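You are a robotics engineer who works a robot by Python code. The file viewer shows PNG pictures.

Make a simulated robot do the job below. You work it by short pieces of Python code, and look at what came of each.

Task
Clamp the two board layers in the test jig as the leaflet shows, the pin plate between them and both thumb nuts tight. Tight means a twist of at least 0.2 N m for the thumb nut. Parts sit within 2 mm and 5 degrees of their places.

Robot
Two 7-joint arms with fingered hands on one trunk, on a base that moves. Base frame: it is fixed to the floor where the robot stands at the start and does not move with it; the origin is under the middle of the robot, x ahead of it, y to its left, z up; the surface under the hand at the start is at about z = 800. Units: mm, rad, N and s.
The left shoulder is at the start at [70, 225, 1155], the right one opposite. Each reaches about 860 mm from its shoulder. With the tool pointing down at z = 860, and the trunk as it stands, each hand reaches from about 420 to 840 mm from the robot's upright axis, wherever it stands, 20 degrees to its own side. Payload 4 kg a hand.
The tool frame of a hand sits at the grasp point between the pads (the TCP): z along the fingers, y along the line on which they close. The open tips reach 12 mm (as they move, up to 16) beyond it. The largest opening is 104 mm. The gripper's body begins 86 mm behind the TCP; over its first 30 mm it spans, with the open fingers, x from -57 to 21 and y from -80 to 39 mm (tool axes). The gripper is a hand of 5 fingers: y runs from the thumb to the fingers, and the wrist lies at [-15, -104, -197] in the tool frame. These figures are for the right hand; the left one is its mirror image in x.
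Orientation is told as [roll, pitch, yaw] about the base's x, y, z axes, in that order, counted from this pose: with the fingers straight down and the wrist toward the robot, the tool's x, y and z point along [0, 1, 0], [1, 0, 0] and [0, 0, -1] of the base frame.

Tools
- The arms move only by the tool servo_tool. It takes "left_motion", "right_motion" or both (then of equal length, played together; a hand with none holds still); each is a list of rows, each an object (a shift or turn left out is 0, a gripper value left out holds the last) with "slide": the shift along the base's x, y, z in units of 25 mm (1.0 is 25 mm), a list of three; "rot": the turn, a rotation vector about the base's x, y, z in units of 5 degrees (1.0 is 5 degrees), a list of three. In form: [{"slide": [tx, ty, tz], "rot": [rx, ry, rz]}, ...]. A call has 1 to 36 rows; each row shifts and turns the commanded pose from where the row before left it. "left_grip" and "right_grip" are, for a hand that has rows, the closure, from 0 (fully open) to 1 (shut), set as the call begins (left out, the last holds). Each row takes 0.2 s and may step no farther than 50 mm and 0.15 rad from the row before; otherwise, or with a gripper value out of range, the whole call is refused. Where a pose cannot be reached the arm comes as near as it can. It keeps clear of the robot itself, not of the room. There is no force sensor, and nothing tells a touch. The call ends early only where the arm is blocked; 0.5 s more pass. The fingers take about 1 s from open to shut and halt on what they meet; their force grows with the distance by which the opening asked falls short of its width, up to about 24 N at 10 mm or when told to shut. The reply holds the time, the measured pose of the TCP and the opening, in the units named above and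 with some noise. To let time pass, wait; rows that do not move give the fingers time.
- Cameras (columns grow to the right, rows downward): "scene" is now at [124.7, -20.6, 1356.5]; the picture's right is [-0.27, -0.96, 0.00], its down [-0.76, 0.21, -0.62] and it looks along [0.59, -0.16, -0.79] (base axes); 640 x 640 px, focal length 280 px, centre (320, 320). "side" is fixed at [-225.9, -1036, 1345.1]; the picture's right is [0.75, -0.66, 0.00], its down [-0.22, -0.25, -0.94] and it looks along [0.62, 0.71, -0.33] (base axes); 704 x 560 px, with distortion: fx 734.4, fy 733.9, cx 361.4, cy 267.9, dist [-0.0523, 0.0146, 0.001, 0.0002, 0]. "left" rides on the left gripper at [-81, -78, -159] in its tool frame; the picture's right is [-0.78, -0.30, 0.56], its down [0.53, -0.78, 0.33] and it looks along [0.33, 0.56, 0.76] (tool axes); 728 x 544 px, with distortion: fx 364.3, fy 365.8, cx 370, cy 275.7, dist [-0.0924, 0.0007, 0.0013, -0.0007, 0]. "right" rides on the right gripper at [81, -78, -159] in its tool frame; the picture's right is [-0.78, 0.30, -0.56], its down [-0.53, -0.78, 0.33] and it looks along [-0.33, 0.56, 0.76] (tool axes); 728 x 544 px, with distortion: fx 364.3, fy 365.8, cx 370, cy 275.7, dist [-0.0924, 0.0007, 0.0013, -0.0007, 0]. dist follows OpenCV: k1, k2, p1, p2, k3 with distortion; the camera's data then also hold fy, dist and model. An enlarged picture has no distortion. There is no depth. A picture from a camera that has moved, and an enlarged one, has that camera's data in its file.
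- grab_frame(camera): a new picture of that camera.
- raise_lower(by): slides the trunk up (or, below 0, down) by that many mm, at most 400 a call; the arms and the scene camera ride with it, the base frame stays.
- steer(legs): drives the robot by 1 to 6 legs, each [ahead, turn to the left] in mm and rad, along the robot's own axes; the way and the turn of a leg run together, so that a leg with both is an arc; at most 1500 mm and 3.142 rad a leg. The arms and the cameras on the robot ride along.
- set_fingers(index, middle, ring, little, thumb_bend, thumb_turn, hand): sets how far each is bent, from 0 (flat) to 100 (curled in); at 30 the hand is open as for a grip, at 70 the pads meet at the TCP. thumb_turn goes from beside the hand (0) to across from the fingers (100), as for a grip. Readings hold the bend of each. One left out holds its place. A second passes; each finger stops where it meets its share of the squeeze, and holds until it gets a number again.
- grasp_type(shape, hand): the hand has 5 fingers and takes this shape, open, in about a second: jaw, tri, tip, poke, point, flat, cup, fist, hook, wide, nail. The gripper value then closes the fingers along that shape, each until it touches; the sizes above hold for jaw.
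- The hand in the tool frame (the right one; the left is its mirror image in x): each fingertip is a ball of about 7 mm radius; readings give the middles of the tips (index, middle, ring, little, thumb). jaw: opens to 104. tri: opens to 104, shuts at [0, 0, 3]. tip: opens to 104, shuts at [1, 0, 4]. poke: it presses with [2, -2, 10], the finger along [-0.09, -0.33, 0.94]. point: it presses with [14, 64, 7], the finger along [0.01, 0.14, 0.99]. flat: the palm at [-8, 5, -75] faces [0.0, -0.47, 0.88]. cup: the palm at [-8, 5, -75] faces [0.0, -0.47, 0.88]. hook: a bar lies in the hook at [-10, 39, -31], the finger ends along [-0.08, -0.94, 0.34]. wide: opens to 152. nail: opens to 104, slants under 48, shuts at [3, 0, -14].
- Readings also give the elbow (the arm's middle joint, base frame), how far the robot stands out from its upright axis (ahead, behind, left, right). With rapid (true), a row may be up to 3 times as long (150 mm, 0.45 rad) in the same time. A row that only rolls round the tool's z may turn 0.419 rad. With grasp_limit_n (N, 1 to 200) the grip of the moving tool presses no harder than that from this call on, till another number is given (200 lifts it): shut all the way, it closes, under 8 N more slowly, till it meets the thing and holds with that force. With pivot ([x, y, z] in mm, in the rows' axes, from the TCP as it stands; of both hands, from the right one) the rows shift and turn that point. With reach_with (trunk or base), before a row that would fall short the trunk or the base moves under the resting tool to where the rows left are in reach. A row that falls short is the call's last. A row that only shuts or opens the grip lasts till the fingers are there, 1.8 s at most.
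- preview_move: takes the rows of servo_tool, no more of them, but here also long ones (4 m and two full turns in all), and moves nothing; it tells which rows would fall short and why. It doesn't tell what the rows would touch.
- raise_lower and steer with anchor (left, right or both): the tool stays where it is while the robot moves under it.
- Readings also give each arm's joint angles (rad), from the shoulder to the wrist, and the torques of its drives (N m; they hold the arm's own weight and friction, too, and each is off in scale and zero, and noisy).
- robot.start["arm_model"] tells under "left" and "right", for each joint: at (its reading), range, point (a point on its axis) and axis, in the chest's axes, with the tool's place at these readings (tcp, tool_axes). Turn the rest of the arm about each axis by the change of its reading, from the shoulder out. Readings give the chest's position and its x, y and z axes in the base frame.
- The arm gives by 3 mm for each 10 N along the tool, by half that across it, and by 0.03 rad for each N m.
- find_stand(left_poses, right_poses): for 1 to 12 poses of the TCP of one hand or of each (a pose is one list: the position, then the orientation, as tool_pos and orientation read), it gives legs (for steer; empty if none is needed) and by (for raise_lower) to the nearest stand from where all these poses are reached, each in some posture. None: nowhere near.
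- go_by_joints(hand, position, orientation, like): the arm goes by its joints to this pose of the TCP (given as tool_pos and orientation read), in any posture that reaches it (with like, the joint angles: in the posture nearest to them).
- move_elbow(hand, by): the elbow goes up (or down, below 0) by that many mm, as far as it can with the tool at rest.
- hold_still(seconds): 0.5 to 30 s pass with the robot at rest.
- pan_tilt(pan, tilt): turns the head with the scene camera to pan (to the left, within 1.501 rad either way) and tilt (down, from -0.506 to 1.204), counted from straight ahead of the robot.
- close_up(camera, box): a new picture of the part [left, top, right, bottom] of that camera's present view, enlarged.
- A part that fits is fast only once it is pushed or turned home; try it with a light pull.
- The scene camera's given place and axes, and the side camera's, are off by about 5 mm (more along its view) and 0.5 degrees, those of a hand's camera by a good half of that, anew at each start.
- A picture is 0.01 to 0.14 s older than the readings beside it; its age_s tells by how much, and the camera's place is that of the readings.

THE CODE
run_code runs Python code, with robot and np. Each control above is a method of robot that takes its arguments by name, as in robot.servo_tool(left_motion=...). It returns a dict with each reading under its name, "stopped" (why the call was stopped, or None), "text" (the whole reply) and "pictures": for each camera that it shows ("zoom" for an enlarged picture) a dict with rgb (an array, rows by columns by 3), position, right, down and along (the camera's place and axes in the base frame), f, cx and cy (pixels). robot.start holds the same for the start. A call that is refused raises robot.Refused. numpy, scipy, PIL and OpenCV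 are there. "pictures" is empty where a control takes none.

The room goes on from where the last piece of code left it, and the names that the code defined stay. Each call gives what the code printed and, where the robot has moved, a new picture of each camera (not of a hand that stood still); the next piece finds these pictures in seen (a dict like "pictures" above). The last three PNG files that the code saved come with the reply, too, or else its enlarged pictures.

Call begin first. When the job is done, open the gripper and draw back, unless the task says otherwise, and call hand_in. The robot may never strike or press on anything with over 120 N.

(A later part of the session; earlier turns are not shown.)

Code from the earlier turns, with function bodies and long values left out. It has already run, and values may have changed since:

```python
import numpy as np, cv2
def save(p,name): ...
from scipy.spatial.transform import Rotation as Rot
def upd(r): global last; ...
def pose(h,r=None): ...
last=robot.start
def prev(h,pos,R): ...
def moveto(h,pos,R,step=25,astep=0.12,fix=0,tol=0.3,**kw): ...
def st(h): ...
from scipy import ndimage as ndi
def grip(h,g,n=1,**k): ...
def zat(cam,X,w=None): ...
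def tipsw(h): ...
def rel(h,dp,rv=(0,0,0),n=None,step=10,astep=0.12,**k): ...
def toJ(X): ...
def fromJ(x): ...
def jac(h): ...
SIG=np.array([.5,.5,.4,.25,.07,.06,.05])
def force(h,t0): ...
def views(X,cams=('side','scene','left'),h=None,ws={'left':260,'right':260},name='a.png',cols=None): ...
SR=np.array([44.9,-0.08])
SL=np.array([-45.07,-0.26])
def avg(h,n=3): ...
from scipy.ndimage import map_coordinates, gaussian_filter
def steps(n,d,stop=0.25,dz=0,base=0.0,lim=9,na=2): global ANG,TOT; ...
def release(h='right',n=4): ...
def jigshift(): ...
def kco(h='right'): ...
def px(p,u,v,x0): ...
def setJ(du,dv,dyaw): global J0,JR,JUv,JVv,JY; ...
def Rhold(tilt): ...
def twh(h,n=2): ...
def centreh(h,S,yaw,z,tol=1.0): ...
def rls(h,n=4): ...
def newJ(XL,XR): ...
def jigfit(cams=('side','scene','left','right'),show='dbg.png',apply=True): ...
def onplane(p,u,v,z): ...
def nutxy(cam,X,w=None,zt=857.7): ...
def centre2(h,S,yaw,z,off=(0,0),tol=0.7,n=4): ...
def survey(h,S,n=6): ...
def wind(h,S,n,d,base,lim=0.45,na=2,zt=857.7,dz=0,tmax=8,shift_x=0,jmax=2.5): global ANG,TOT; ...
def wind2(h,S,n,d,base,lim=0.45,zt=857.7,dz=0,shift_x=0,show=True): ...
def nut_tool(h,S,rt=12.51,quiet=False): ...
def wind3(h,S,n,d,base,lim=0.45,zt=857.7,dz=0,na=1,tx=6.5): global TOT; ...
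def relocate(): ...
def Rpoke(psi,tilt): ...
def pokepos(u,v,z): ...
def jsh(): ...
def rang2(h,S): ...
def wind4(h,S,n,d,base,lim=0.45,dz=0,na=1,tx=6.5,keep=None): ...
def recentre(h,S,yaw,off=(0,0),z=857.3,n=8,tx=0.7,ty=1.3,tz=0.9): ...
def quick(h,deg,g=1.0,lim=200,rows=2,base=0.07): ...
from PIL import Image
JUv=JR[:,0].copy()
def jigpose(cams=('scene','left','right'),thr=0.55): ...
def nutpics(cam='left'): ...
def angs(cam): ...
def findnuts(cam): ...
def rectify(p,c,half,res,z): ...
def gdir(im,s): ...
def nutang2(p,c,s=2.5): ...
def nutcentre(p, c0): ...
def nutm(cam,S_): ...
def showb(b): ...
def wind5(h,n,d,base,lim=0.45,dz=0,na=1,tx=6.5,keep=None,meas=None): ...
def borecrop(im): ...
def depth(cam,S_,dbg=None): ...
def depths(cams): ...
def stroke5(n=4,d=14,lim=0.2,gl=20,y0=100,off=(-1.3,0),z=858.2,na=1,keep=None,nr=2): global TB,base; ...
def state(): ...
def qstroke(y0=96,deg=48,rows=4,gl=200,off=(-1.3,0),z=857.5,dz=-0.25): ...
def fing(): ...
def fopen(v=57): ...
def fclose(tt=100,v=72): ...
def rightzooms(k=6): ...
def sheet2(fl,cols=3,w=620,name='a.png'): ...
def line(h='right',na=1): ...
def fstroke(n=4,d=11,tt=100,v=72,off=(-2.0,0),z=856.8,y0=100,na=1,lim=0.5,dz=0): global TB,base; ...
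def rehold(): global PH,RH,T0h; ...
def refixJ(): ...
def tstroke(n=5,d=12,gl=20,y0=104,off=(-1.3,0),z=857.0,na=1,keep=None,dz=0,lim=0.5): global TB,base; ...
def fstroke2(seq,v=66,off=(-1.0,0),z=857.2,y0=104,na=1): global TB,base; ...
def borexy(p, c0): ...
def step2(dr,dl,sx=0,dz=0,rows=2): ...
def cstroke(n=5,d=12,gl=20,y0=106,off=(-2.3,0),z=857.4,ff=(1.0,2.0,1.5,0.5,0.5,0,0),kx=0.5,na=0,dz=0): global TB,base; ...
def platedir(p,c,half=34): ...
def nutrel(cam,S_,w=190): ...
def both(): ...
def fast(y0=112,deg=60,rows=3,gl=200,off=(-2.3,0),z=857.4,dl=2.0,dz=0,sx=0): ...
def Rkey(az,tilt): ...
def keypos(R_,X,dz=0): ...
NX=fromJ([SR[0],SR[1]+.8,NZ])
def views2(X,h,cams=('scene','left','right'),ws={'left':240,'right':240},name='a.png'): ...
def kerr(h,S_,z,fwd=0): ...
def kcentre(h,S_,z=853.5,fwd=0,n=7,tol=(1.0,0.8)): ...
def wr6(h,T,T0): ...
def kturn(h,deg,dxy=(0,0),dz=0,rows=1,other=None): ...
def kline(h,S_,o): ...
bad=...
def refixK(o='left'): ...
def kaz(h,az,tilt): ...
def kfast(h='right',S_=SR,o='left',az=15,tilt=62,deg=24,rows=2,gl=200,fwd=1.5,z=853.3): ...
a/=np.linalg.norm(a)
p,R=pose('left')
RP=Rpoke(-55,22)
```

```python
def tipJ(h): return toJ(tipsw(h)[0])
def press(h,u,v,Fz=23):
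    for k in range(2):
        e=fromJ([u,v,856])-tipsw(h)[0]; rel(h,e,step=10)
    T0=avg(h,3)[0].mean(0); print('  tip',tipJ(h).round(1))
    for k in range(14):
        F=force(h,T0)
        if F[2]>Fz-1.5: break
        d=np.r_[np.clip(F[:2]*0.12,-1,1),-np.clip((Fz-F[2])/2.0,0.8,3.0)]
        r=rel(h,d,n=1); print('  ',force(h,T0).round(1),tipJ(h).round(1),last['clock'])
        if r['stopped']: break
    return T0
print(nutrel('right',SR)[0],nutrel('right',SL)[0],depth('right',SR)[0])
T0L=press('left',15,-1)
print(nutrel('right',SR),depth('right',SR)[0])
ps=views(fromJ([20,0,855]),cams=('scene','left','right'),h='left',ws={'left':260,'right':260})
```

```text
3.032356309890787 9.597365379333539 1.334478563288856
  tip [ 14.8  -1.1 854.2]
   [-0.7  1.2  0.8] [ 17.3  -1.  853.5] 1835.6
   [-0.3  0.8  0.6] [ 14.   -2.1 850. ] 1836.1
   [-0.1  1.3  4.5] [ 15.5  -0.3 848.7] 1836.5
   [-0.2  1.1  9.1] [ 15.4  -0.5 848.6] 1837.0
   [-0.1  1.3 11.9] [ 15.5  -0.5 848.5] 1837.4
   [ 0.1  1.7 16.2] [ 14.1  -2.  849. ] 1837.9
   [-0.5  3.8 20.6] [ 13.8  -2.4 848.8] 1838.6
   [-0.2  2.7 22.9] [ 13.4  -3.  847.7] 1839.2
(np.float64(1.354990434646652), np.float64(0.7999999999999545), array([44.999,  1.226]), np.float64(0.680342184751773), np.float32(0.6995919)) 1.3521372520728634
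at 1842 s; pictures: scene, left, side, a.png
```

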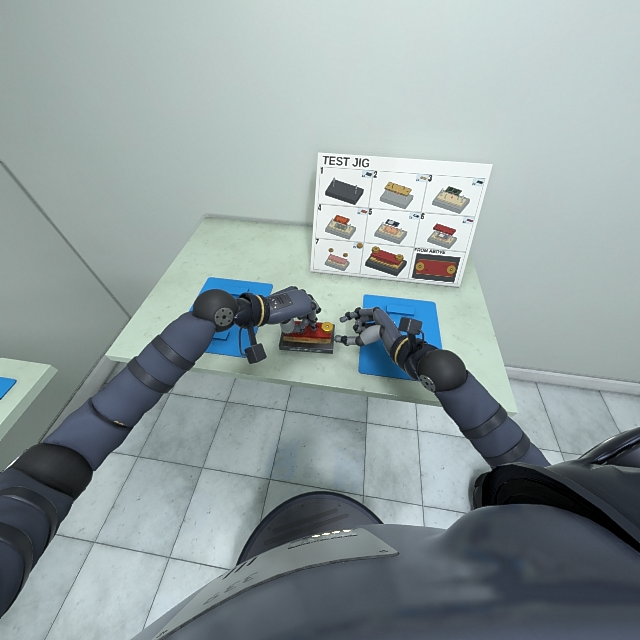

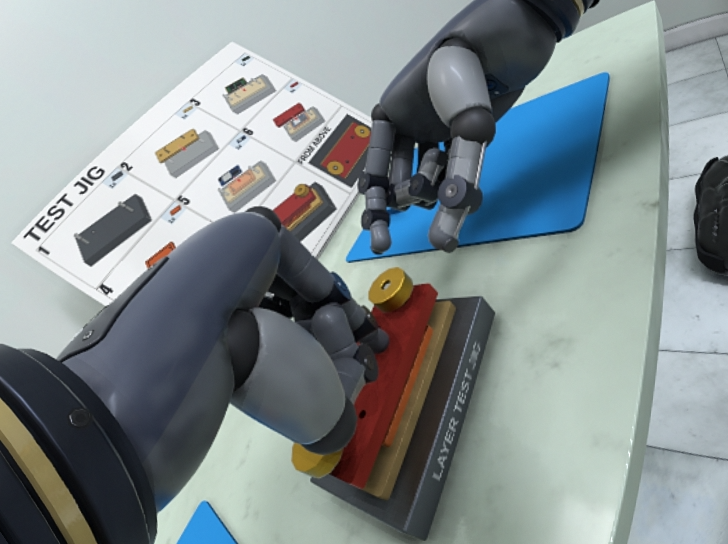

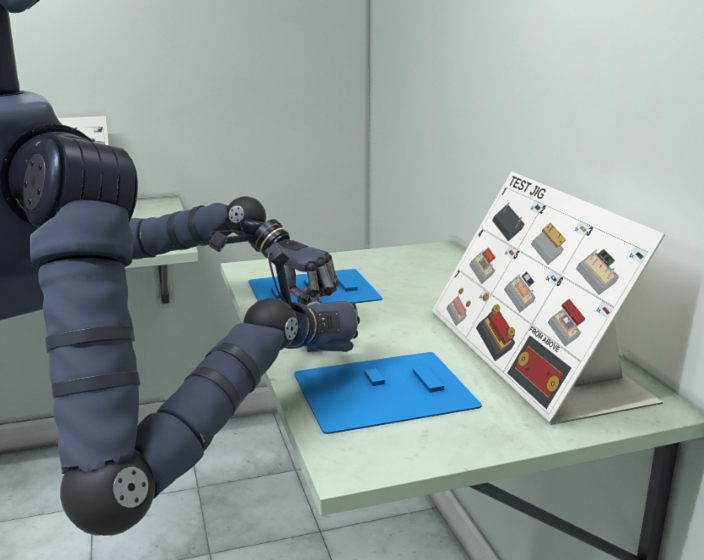

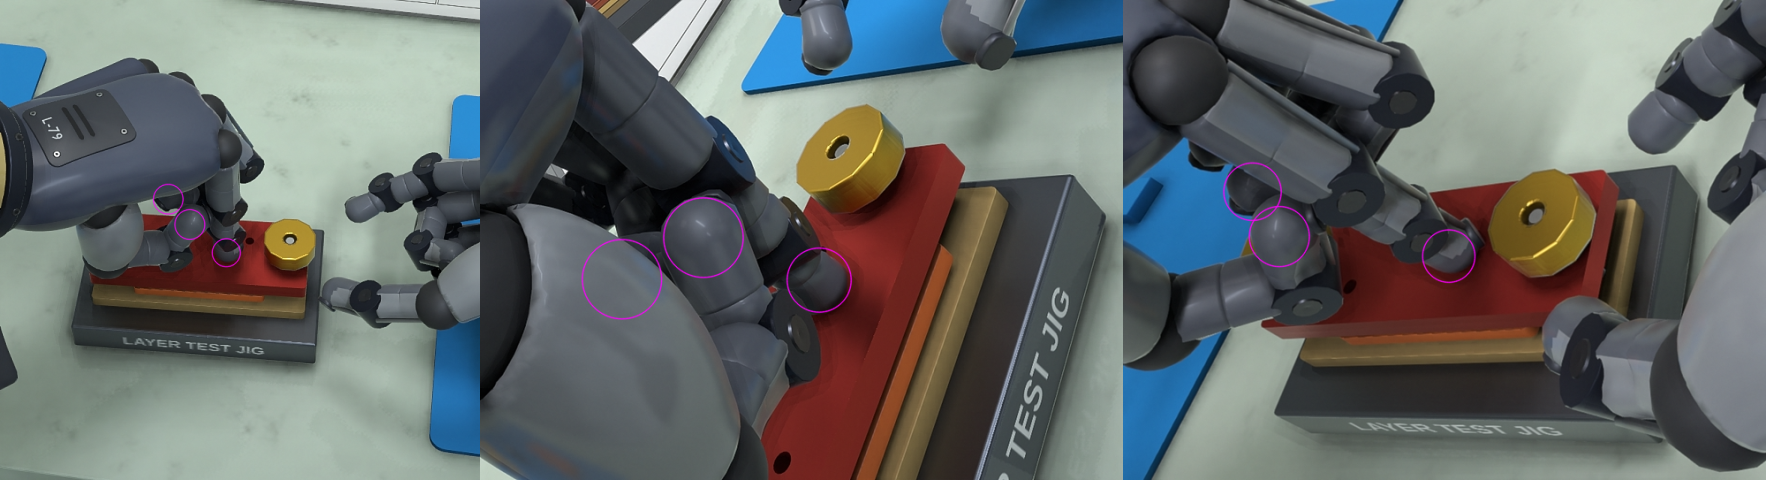

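```python
def kline(h,S_,o=None):
    a,pd,c,s,q=nutrel(o or h,S_); tp=np.array(last[h+'_fingertips'])[[0,4]]; tw=np.array([toJ(t) for t in tipsw(h)[[0,4]]])
    p,R=pose(h); t=R.T@(fromJ([c[0],c[1],857.7])-p)
    print(f'  yaw {np.degrees(last[h+"_orientation"][2]):6.1f} nut {a:5.1f} (q {q:.2f}) plate {pd:4.1f} c {c.round(1)} in tool {t.round(1)} w {last[h+"_width"]} tips {tp.round(1).tolist()} tipz {tw[:,2].round(1)} t {last["clock"]}')
    bad=tp[0][1]<10 or tp[1][1]>-10 or np.abs(tp[:,0]).max()>7
    return a,pd,bad
def kslow(h='right',S_=SR,az=15,tilt=62,n=4,d=8,gl=20,fwd=1.0,z=853.3):
    grip(h,0.62,grasp_limit_n=gl); kaz(h,az,tilt); kcentre(h,S_,z,fwd); grip(h,0.70)
    a0,pd,bad=kline(h,S_); d0=depth(h,S_)[0]
    grip(h,1.0); a,pd,bad=kline(h,S_)
    for i in range(n):
        if bad: break
        r=kturn(h,d); a,pd,bad=kline(h,S_); bad=bad or bool(r['stopped'])
    grip(h,0.64); a1,pd,bad=kline(h,S_); print('   advance %.1f (mod 30) depth %.2f -> %.2f'%((a0-a1+4)%30-4,d0,depth(h,S_)[0]))
kslow()
print(force('left',T0L))
sheet2(rightzooms(8)[:6],cols=3,w=560)
```

```text
centred after 1 err [-0.7  0.1 -0.7]
  yaw   -5.8 nut   1.0 (q 0.76) plate  1.1 c [44.9  0.9] in tool [4.3 0.1 1.5] w 31.3 tips [[0.5, 20.8, 3.9], [0.9, -21.9, 1.8]] tipz [853.2 854.6] t 1848.3
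  yaw   -6.2 nut  14.9 (q 0.72) plate  0.4 c [45.2  1.6] in tool [ 6.3 -1.   8.4] w 7.0 tips [[0.8, 13.2, 5.2], [-1.0, -14.5, 4.0]] tipz [854.3 853.3] t 1853.6
  yaw  -13.6 nut   7.2 (q 0.20) plate  0.8 c [45.3 -1.3] in tool [-15.1  -2.2   5.9] w 0.2 tips [[3.1, -0.9, 2.4], [-9.6, 0.1, -0.8]] tipz [875.6 865.7] t 1855.3
  yaw  -13.7 nut  12.7 (q 0.68) plate  0.7 c [45.7  0.8] in tool [ 2.  -0.   0.4] w 39.4 tips [[0.2, 26.5, 3.7], [-0.3, -27.1, 3.4]] tipz [854.4 854.3] t 1856.9
   advance 18.4 (mod 30) depth 1.39 -> 1.41
[ 0.51   3.552 20.792]
at 1860 s; pictures: scene, right, side, a.png
```

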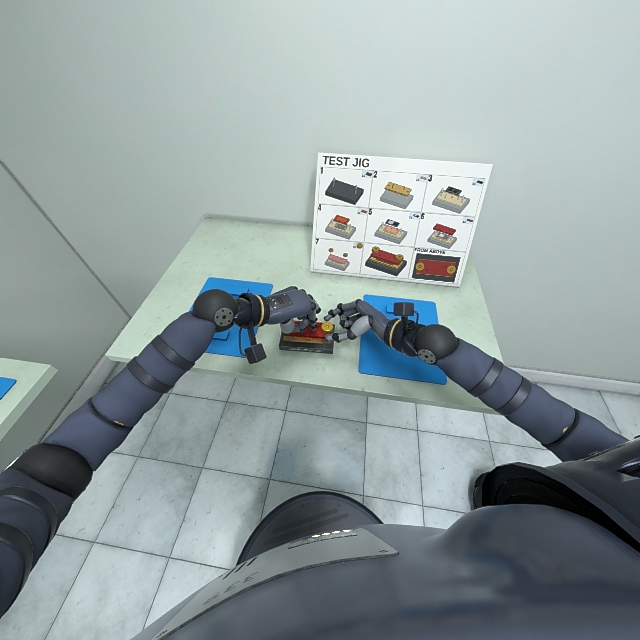

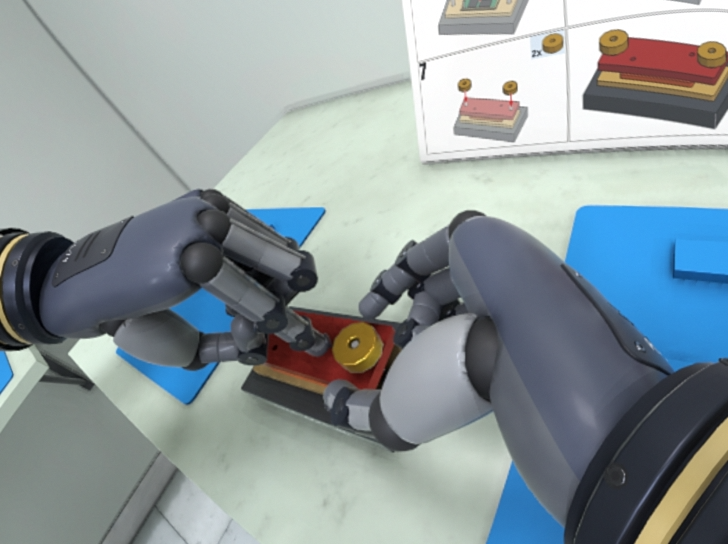

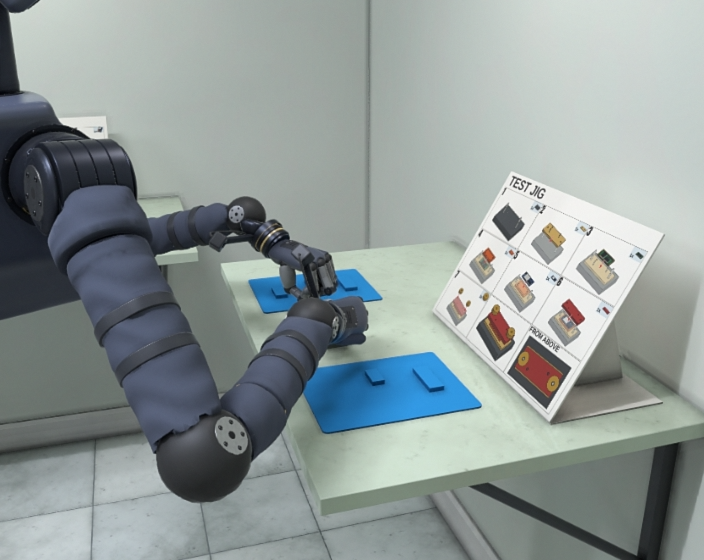

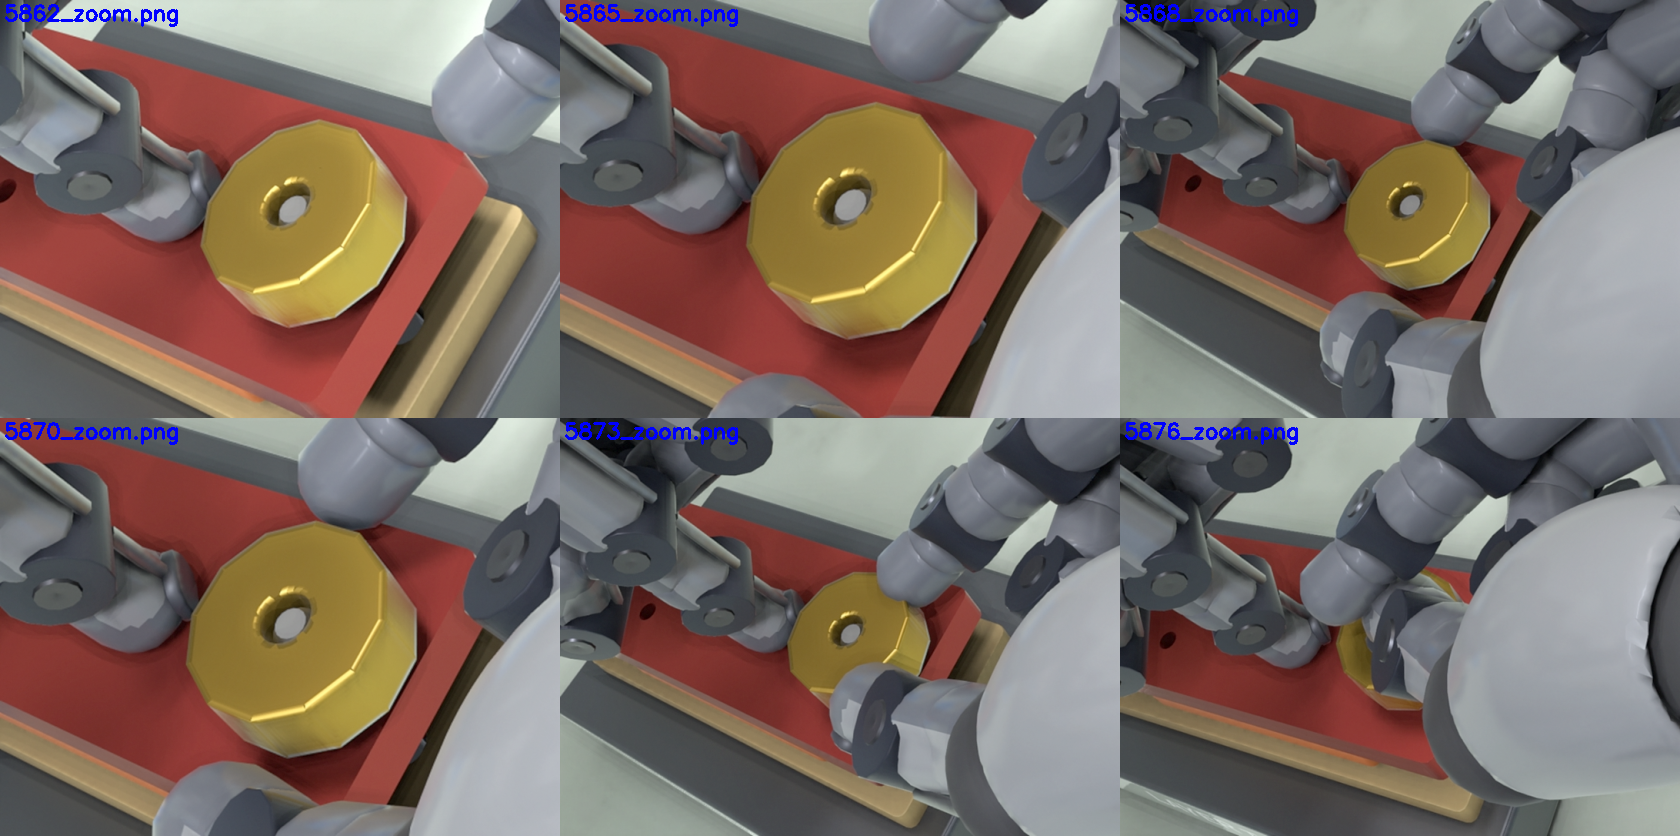

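```python
fl=rightzooms(7); print(fl)
def bigbore(fn,rot=0):
    im=np.array(Image.open(fn).convert('RGB'))
    hsv=cv2.cvtColor(im,cv2.COLOR_RGB2HSV); y=((hsv[...,0]>14)&(hsv[...,0]<34)&(hsv[...,1]>120)&(hsv[...,2]>45)).astype('uint8')
    y=cv2.morphologyEx(y,cv2.MORPH_OPEN,np.ones((5,5))); n,lab,stt,cen=cv2.connectedComponentsWithStats(y); k=1+np.argmax(stt[1:,4]); m=ndi.binary_fill_holes(lab==k); hole=m&(lab!=k)
    n,lab,stt,cen=cv2.connectedComponentsWithStats(hole.astype('uint8')); k=1+np.argmax(stt[1:,4]); cx,cy=cen[k]
    c=cv2.getRectSubPix(im,(360,360),(cx,cy+15)); return cv2.resize(c,(800,800),interpolation=cv2.INTER_CUBIC)
save(np.hstack([bigbore('pics/5870_zoom.png'),bigbore(fl[-1])]),'a.png')
```

```text
['pics/5865_zoom.png', 'pics/5868_zoom.png', 'pics/5870_zoom.png', 'pics/5873_zoom.png', 'pics/5876_zoom.png', 'pics/5879_zoom.png', 'pics/5881_zoom.png']
at 1860 s; pictures: a.png
```

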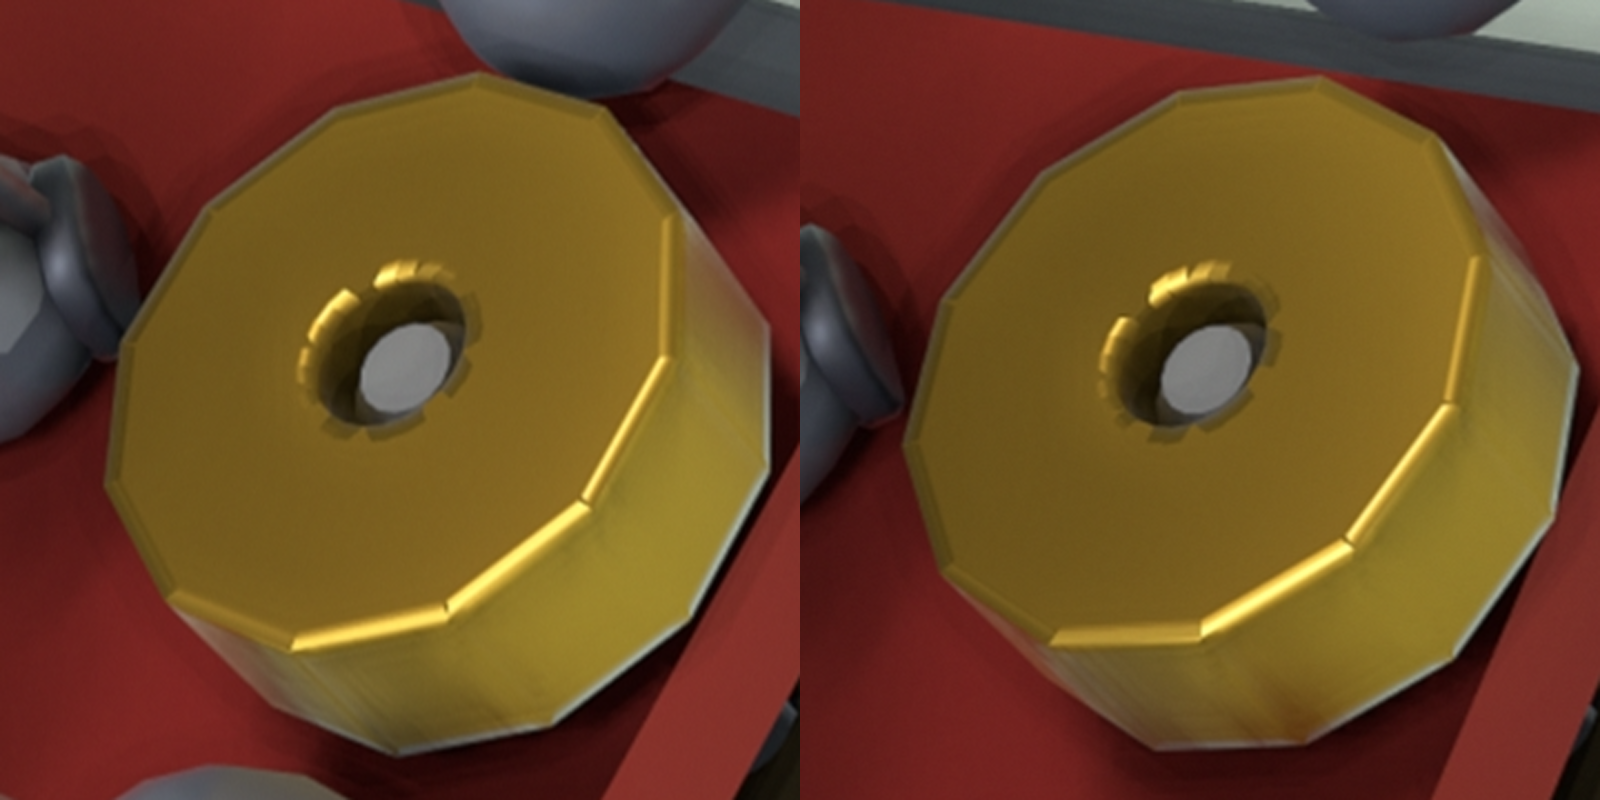

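```python
def bsig(cam,S_):
    p=zat(cam,fromJ([S_[0],S_[1],857.7]),121); c,a0,s=nutcentre(p,[S_[0],S_[1]+.8]); a,q=nutang2(p,c)
    res=0.03; im,U,V,ok=rectify(p,c,6,res,857.7); g=gaussian_filter(im[...,:2].mean(-1),1.0)
    th=np.radians(np.arange(360)); 
    ring=lambda r0,r1,o:np.mean([map_coordinates(g,[(o[1]+r*np.sin(th)+6)/res,(o[0]+r*np.cos(th)+6)/res],order=1) for r in np.arange(r0,r1,.05)],0)
    # centre on the bore's rim
    gy,gx=np.gradient(gaussian_filter(im,(1.2,1.2,0)),axis=(0,1)); G=np.sqrt(np.sqrt((gx**2+gy**2).sum(-1)))
    f=lambda o:-map_coordinates(G,[(o[1]+3.36*np.sin(th)+6)/res,(o[0]+3.36*np.cos(th)+6)/res],order=1).mean()
    o=min(((x,y) for x in np.arange(-.5,.51,.05) for y in np.arange(-.5,.51,.05)),key=f)
    out=ring(4.7,5.3,o); d=np.abs(ring(3.62,3.9,o)-out)/out
    env=ndi.maximum_filter1d(gaussian_filter(d,3,mode='wrap'),45,mode='wrap'); env=gaussian_filter(env,12,mode='wrap')
    sg=np.clip(d/(env+0.02),0,1); w=env/(env+0.06)
    return dict(a=a,sg=sg,w=w,im=(255*(im.clip(0,255)/255)**.7).astype('uint8'),c=c,p=p)
def absang(b,ref,pd):
    sc=[]
    for k in range(12):
        A=b['a']+30*k; sh=int(round(A-ref['a'])); x=np.roll(b['sg'],-sh); w=np.roll(b['w'],-sh)*ref['w']
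        x=x-np.average(x,weights=w); y=ref['sg']-np.average(ref['sg'],weights=w); sc.append((w*x*y).sum()/np.sqrt((w*x*x).sum()*(w*y*y).sum()))
    k=int(np.argmax(sc)); return (b['a']+30*k-pd+180)%360-180,np.sort(sc)[::-1][:2].round(2)
REFR=bsig('right',SR); print(REFR['a'])
def absn(cam,S_,ref):
    b=bsig(cam,S_); pd=nutrel(cam,S_)[1]; A,sc=absang(b,ref,pd); return A,sc,b
A,sc,b=absn('left',SR,REFR); print(A,sc)
def kquick(h='right',S_=SR,ref=None,az=15,tilt=62,deg=25,rows=3,gl=20,fwd=2.0,z=853.0):
    grip(h,0.62,grasp_limit_n=gl); kaz(h,az,tilt); kcentre(h,S_,z,fwd); grip(h,0.71)
    A0,sc0,b0=absn(h,S_,ref); kline(h,S_); p,R=pose(h); a=R[:,2].copy(); a[2]=0; a/=np.linalg.norm(a); pv=R@np.array([0,0,3.4])-a*fwd; pv[2]=0
    r=robot.servo_tool(**{h+'_motion':[{'slide':[0,0,0]}]+[{'rot':[0,0,-deg/rows/5]}]*rows,h+'_grip':1.0},pivot=[float(v) for v in pv])
    r2=robot.servo_tool(**{h+'_motion':[{'slide':[0,0,0]}],h+'_grip':0.62})
    print('    ',r['stopped'],last['clock'],r['clock'],r2['clock'],r[h+'_width'],np.array(r[h+'_fingertips'])[[0,4]].tolist(),np.array(r[h+'_tool_pos'])-np.array(r2[h+'_tool_pos']))
    upd(r2); kline(h,S_); A1,sc1,b1=absn(h,S_,ref); print('   angle %.1f %s -> %.1f %s depth %.2f'%(A0,sc0,A1,sc1,depth(h,S_)[0]))
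    save(np.hstack([b0['im'],b1['im']]),'a.png')
kquick(ref=REFR)
```

```text
-7.708277
81.94221649169924 [0.65 0.44]
   centred after 1 err [ 0.8 -0.3  0.3]
  yaw   -5.7 nut  -6.2 (q 0.71) plate  0.2 c [45.1  0.2] in tool [3.3 0.  1. ] w 28.8 tips [[-0.3, 22.8, 4.6], [-0.2, -22.8, 2.9]] tipz [852.8 853.8] t 1871.5
     None 1871.5 1877.5 1879.2 0.0 [[1.0, 7.8, 4.4], [1.0, -8.1, 4.5]] [-3.1 -4.9  7.5]
  yaw  -30.3 nut  11.6 (q 0.79) plate  0.2 c [44.5  0.2] in tool [3.7 0.1 0.8] w 41.2 tips [[0.6, 27.2, 3.8], [0.3, -28.1, 2.8]] tipz [853.5 853.8] t 1879.2
   angle -4.6 [0.98 0.13] -> -17.9 [0.95 0.17] depth 1.41
at 1885 s; pictures: scene, right, side, a.png
```

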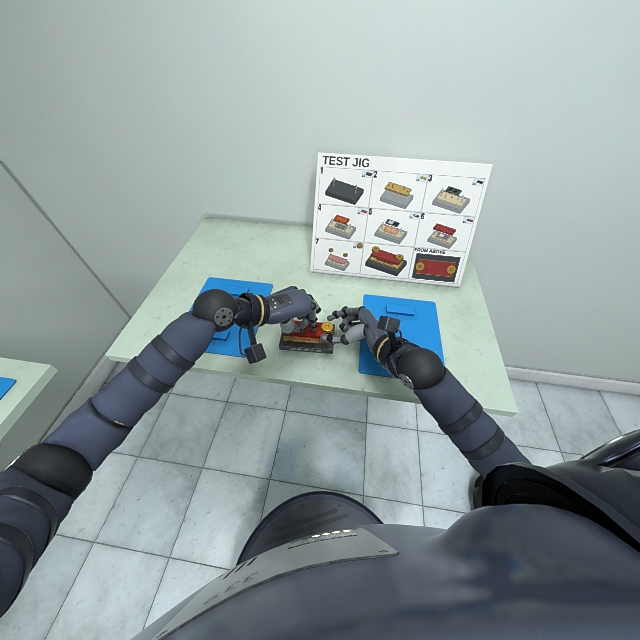

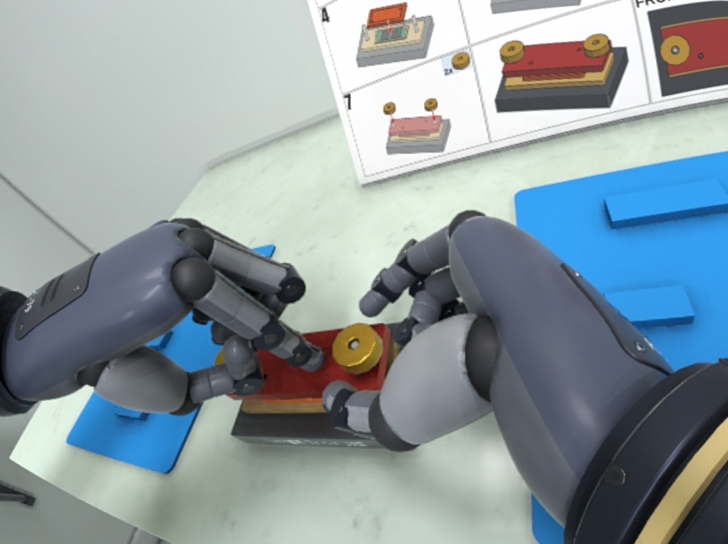

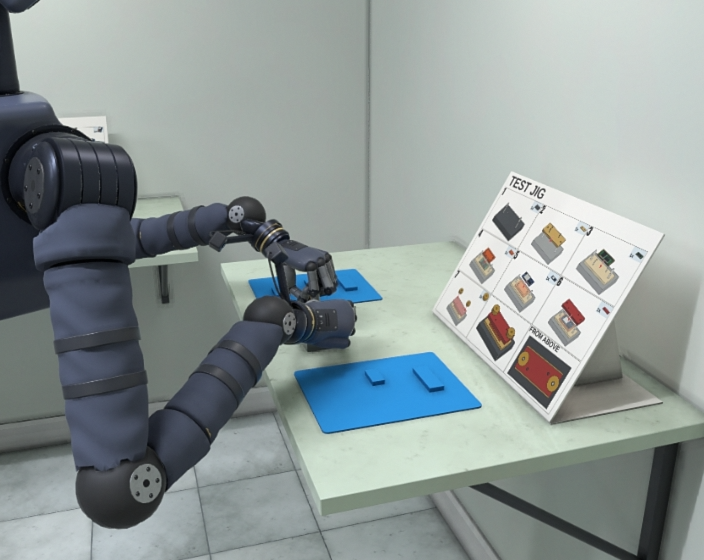

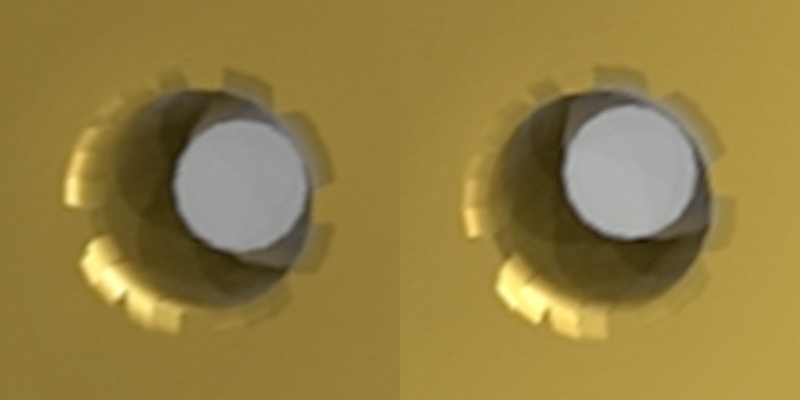

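```python
rel('left',[0,0,18],n=2); print(force('left',T0L).round(1),tipJ('left').round(1),last['clock'])
A,sc,b=absn('right',SR,REFR); print('R',A,sc,depth('right',SR)[0])
upd(robot.hold_still(seconds=4))
A,sc,b=absn('right',SR,REFR); print('R',A,sc,depth('right',SR)[0],last['clock'])
rel('left',[0,0,22],n=2)
print('L',nutrel('left',SL),depth('left',SL)[0],last['clock'])
ps=views(fromJ([0,0,855]),cams=('scene','left','right'),ws={'left':330,'right':330})
```

```text
[-0.  -0.2  0.1] [ 14.1  -0.8 852.1] 1888.2
R -18.020031738281205 [0.95 0.16] 1.359440725482923
R -17.87335205078125 [0.97 0.14] 1.3788478158034871 1892.2
L (np.float64(13.047144126892135), np.float64(0.2999999999999563), array([-45.171,   0.216]), np.float64(0.6448924354924894), np.float32(0.6623141)) 1.3477329665070317 1892.9
at 1893 s; pictures: scene, left, side, a.png
```

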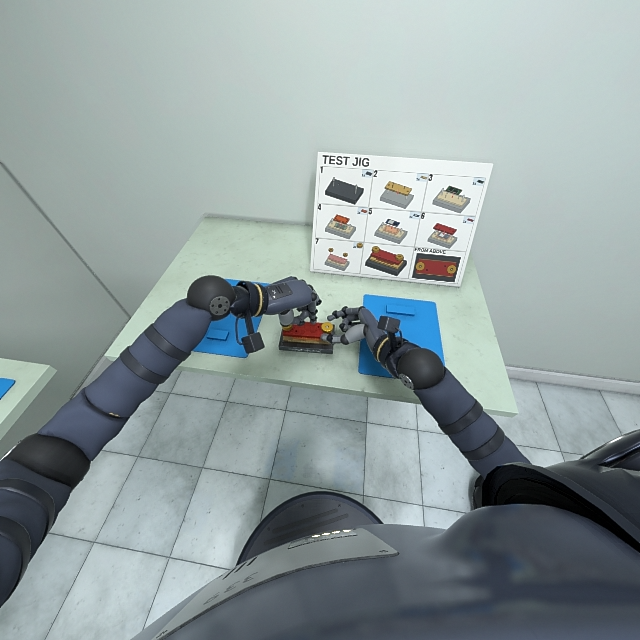

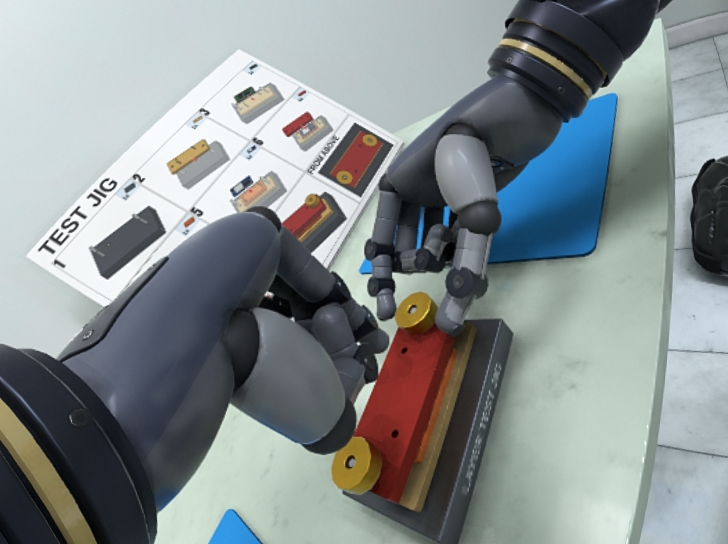

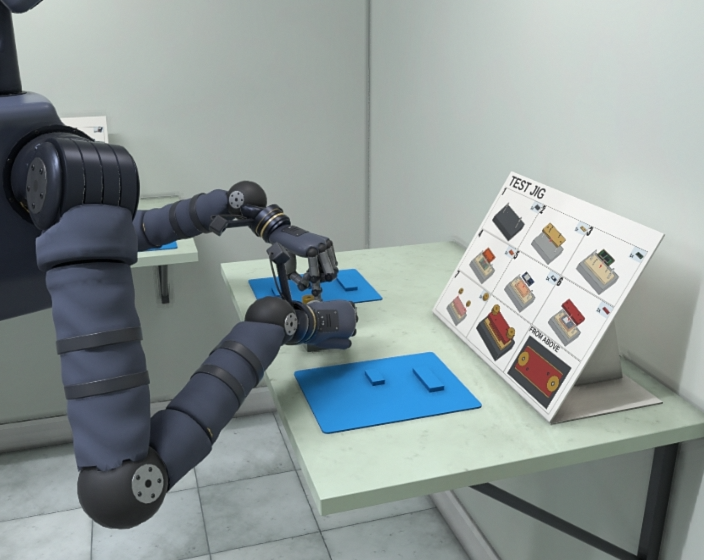

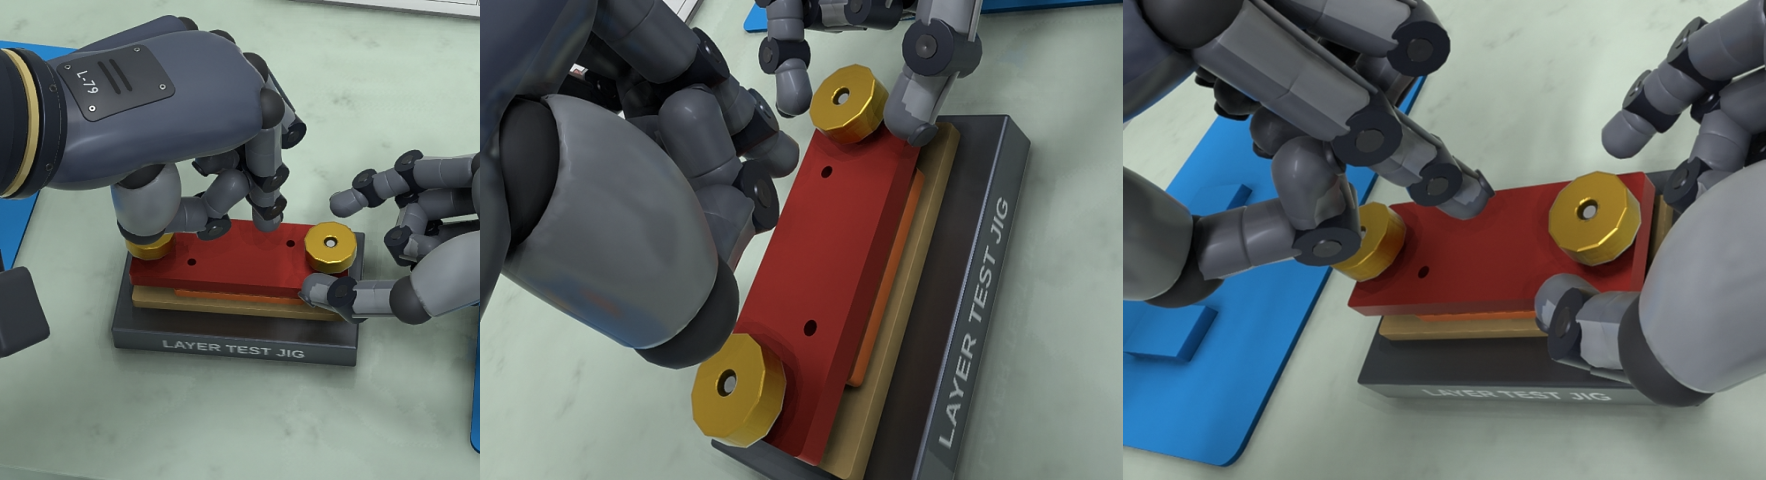

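```python
def prepress(h,u,v,F0=4.0):
    for k in range(2):
        e=fromJ([u,v,854])-tipsw(h)[0]; rel(h,e,step=10)
    T0=avg(h,2)[0].mean(0)
    for k in range(8):
        r=rel(h,[0,0,-2.0],n=1); F=force(h,T0)
        if F[2]>F0-1.5 or r['stopped']: break
    print('  prepress',F.round(1),tipJ(h).round(1)); return T0
def kcycle(h='right',S_=SR,ref=None,az=15,tilt=62,deg=32,rows=4,gl=20,fwd=2.0,z=853.0,dp=12,T0=None):
    o='left' if h=='right' else 'right'
    grip(h,0.62,grasp_limit_n=gl); kaz(h,az,tilt); kcentre(h,S_,z,fwd); grip(h,0.71)
    A0,sc0,b0=absn(h,S_,ref); kline(h,S_); p,R=pose(h); a=R[:,2].copy(); a[2]=0; a/=np.linalg.norm(a); pv=R@np.array([0,0,3.4])-a*fwd; pv[2]=0
    Z={'slide':[0,0,0]}; dn={'slide':[0,0,-dp/3/25]}; up={'slide':[0,0,dp/2/25]}
    st_=Rot.from_rotvec([0,0,-np.radians(deg/rows)]).as_matrix(); mv=[]; q=pv.copy()
    for i in range(rows):
        q2=st_@q; mv.append({'rot':[0,0,-deg/rows/5],'slide':[float(v) for v in (q-q2)/25]}); q=q2
    mh=[Z]*3+mv+[Z]; mo=[dn]*3+[Z]*(rows-1)+[up]*2
    r=robot.servo_tool(**{h+'_motion':mh,o+'_motion':mo,h+'_grip':1.0})
    r2=robot.servo_tool(**{h+'_motion':[Z],h+'_grip':0.62})
    print('    ',r['stopped'],last['clock'],r['clock'],r2['clock'],r[h+'_width'],np.array(r[h+'_fingertips'])[[0,4]].tolist(),np.array(r[h+'_tool_pos'])-np.array(r2[h+'_tool_pos']))
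    upd(r2); kline(h,S_); A1,sc1,b1=absn(h,S_,ref); print('   angle %.1f %s -> %.1f %s depth %.2f'%(A0,sc0,A1,sc1,depth(h,S_)[0]),'press',force(o,T0).round(1),tipJ(o).round(1))
    save(np.hstack([b0['im'],b1['im']]),'a.png'); return A0,A1
T0L=prepress('left',16,0)
kcycle(ref=REFR,T0=T0L)
```

```text
prepress [-0.2  0.8  4.3] [ 16.    0.  849.8]
   centred after 0 err [-0.2  0.4 -0.2]
  yaw   -5.7 nut  11.8 (q 0.75) plate  0.5 c [44.5 -0.1] in tool [ 3.4 -0.7  0.7] w 31.5 tips [[0.8, 22.2, 4.4], [0.3, -21.5, 3.0]] tipz [853.6 853.8] t 1901.2
     None 1901.2 1909.0 1910.0 5.6 [[4.7, -10.2, -5.2], [-4.2, 9.2, -4.8]] [-2.4 -3.9  3.8]
  yaw  -37.5 nut   2.2 (q 0.58) plate  4.5 c [45.1 -1.4] in tool [ 3.2 -2.8  0.2] w 39.7 tips [[0.0, 26.8, 3.4], [0.2, -28.7, 3.1]] tipz [853.4 853.7] t 1910.0
   angle -18.1 [0.9  0.23] -> -27.6 [0.28 0.25] depth 1.08 press [-0.2  1.3  6.7] [ 14.5  -0.3 849. ]
at 1919 s; pictures: scene, right, left, side, a.png
```

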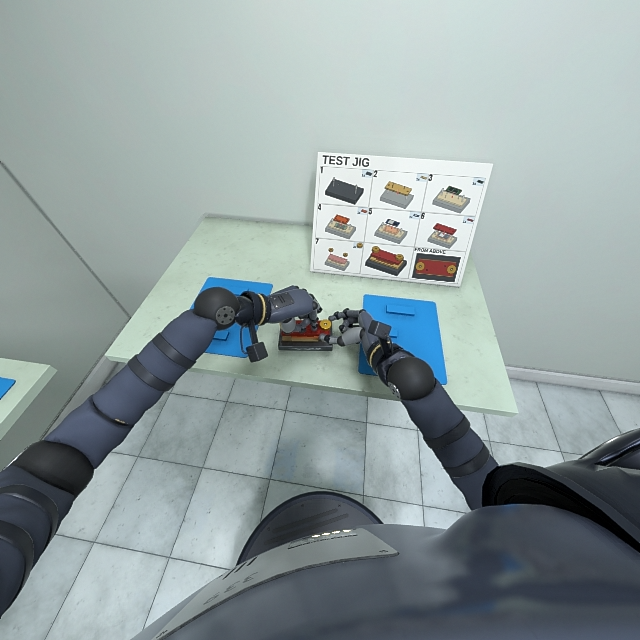

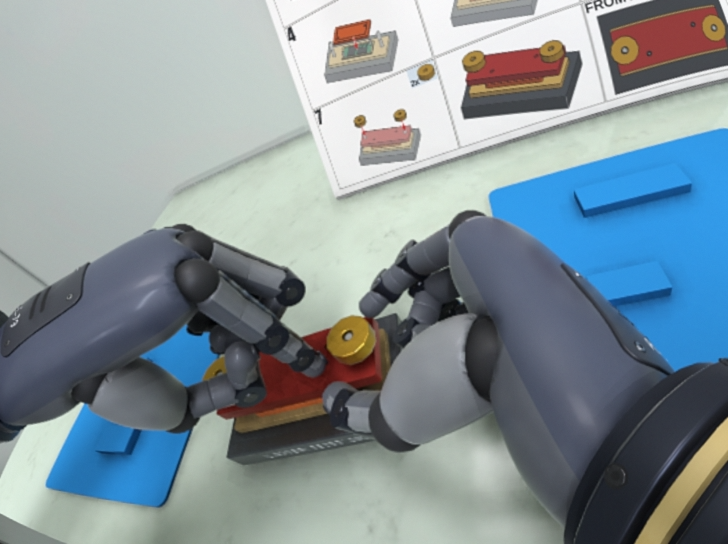

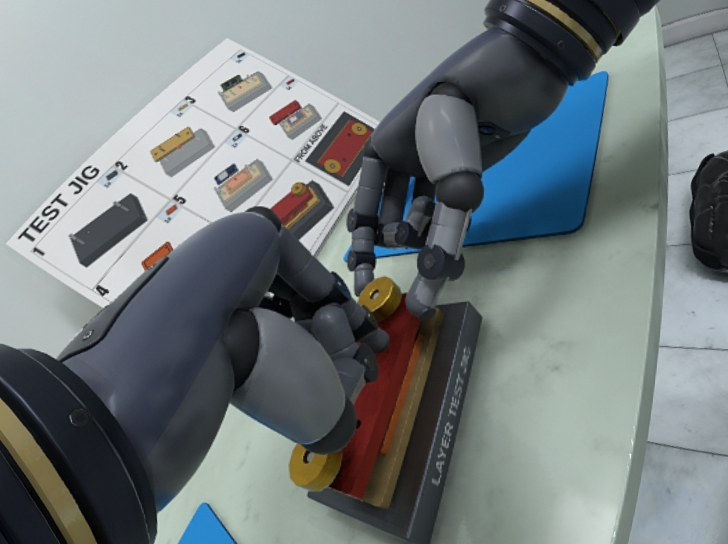

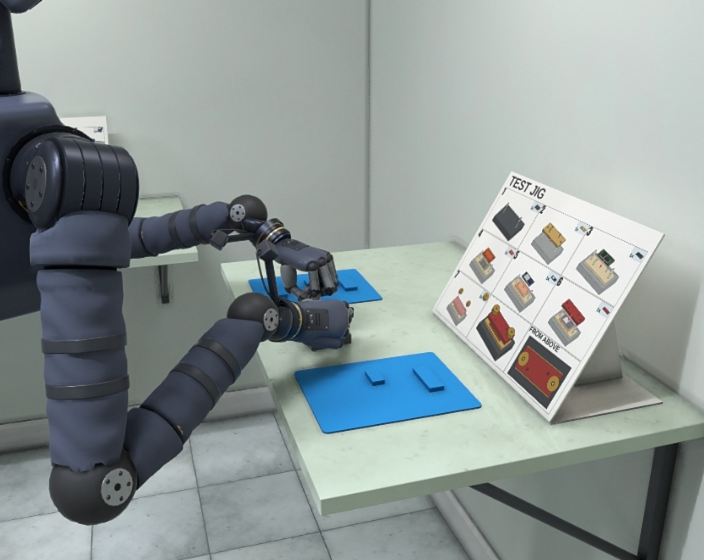

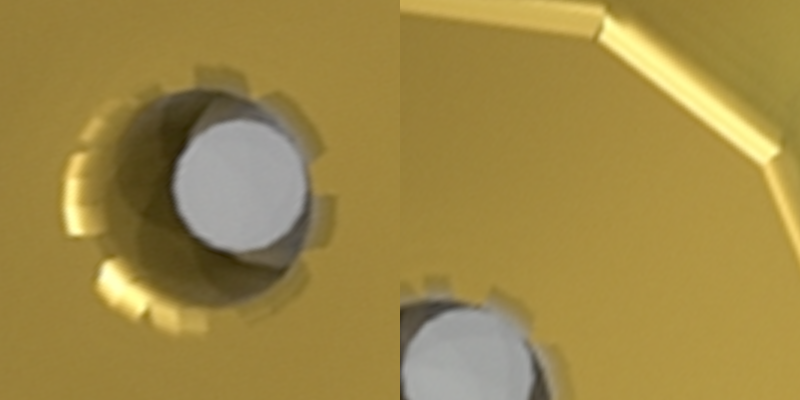

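```python
rel('left',[0,0,30],n=3)
p,R=pose('right'); a=R[:,2].copy(); a[2]=0; a/=np.linalg.norm(a)
grip('right',0.5,grasp_limit_n=200)
rel('right',[0,0,25],step=10); rel('right',-a*30,step=15)
rel('left',-JUv*50+[0,0,15],step=20)
def findJ(cam):
    p=zat(cam,fromJ([0,0,857.7]),{'scene':None}.get(cam,420)); im,U,V,ok=rectify(p,(0,0),90,0.3,857.7); hsv=cv2.cvtColor(im.clip(0,255).astype('uint8'),cv2.COLOR_RGB2HSV)
    y=((hsv[...,0]>17)&(hsv[...,0]<34)&(hsv[...,1]>150)&ok).astype(np.float32); g=np.arange(-42,43)*0.3; rr=np.hypot(*np.meshgrid(g,g)); k=((rr<12)&(rr>4)).astype(np.float32); k/=k.sum(); k2=(rr<3).astype(np.float32); k2/=k2.sum()
    s=cv2.filter2D(y,-1,k)-0.5*cv2.filter2D(y,-1,k2); out=[]
    for m in (U<0,U>0):
        j,i=np.unravel_index(np.argmax(s*m),s.shape); out.append((np.array([U[j,i],V[j,i]]),s[j,i]))
    print('  ',cam,[(o[0].round(1),round(float(o[1]),2)) for o in out]); return out
o=findJ('right'); o2=findJ('scene')
```

```text
right [(array([-47.1,  -1.8]), 0.9), (array([41.4,  5.1]), 0.87)]
   scene [(array([-49.2,  -0.3]), 0.89), (array([40.8,  6.6]), 0.84)]
at 1926 s; pictures: scene, right, left, side, 5976_zoom.png, 5978_zoom.png
```

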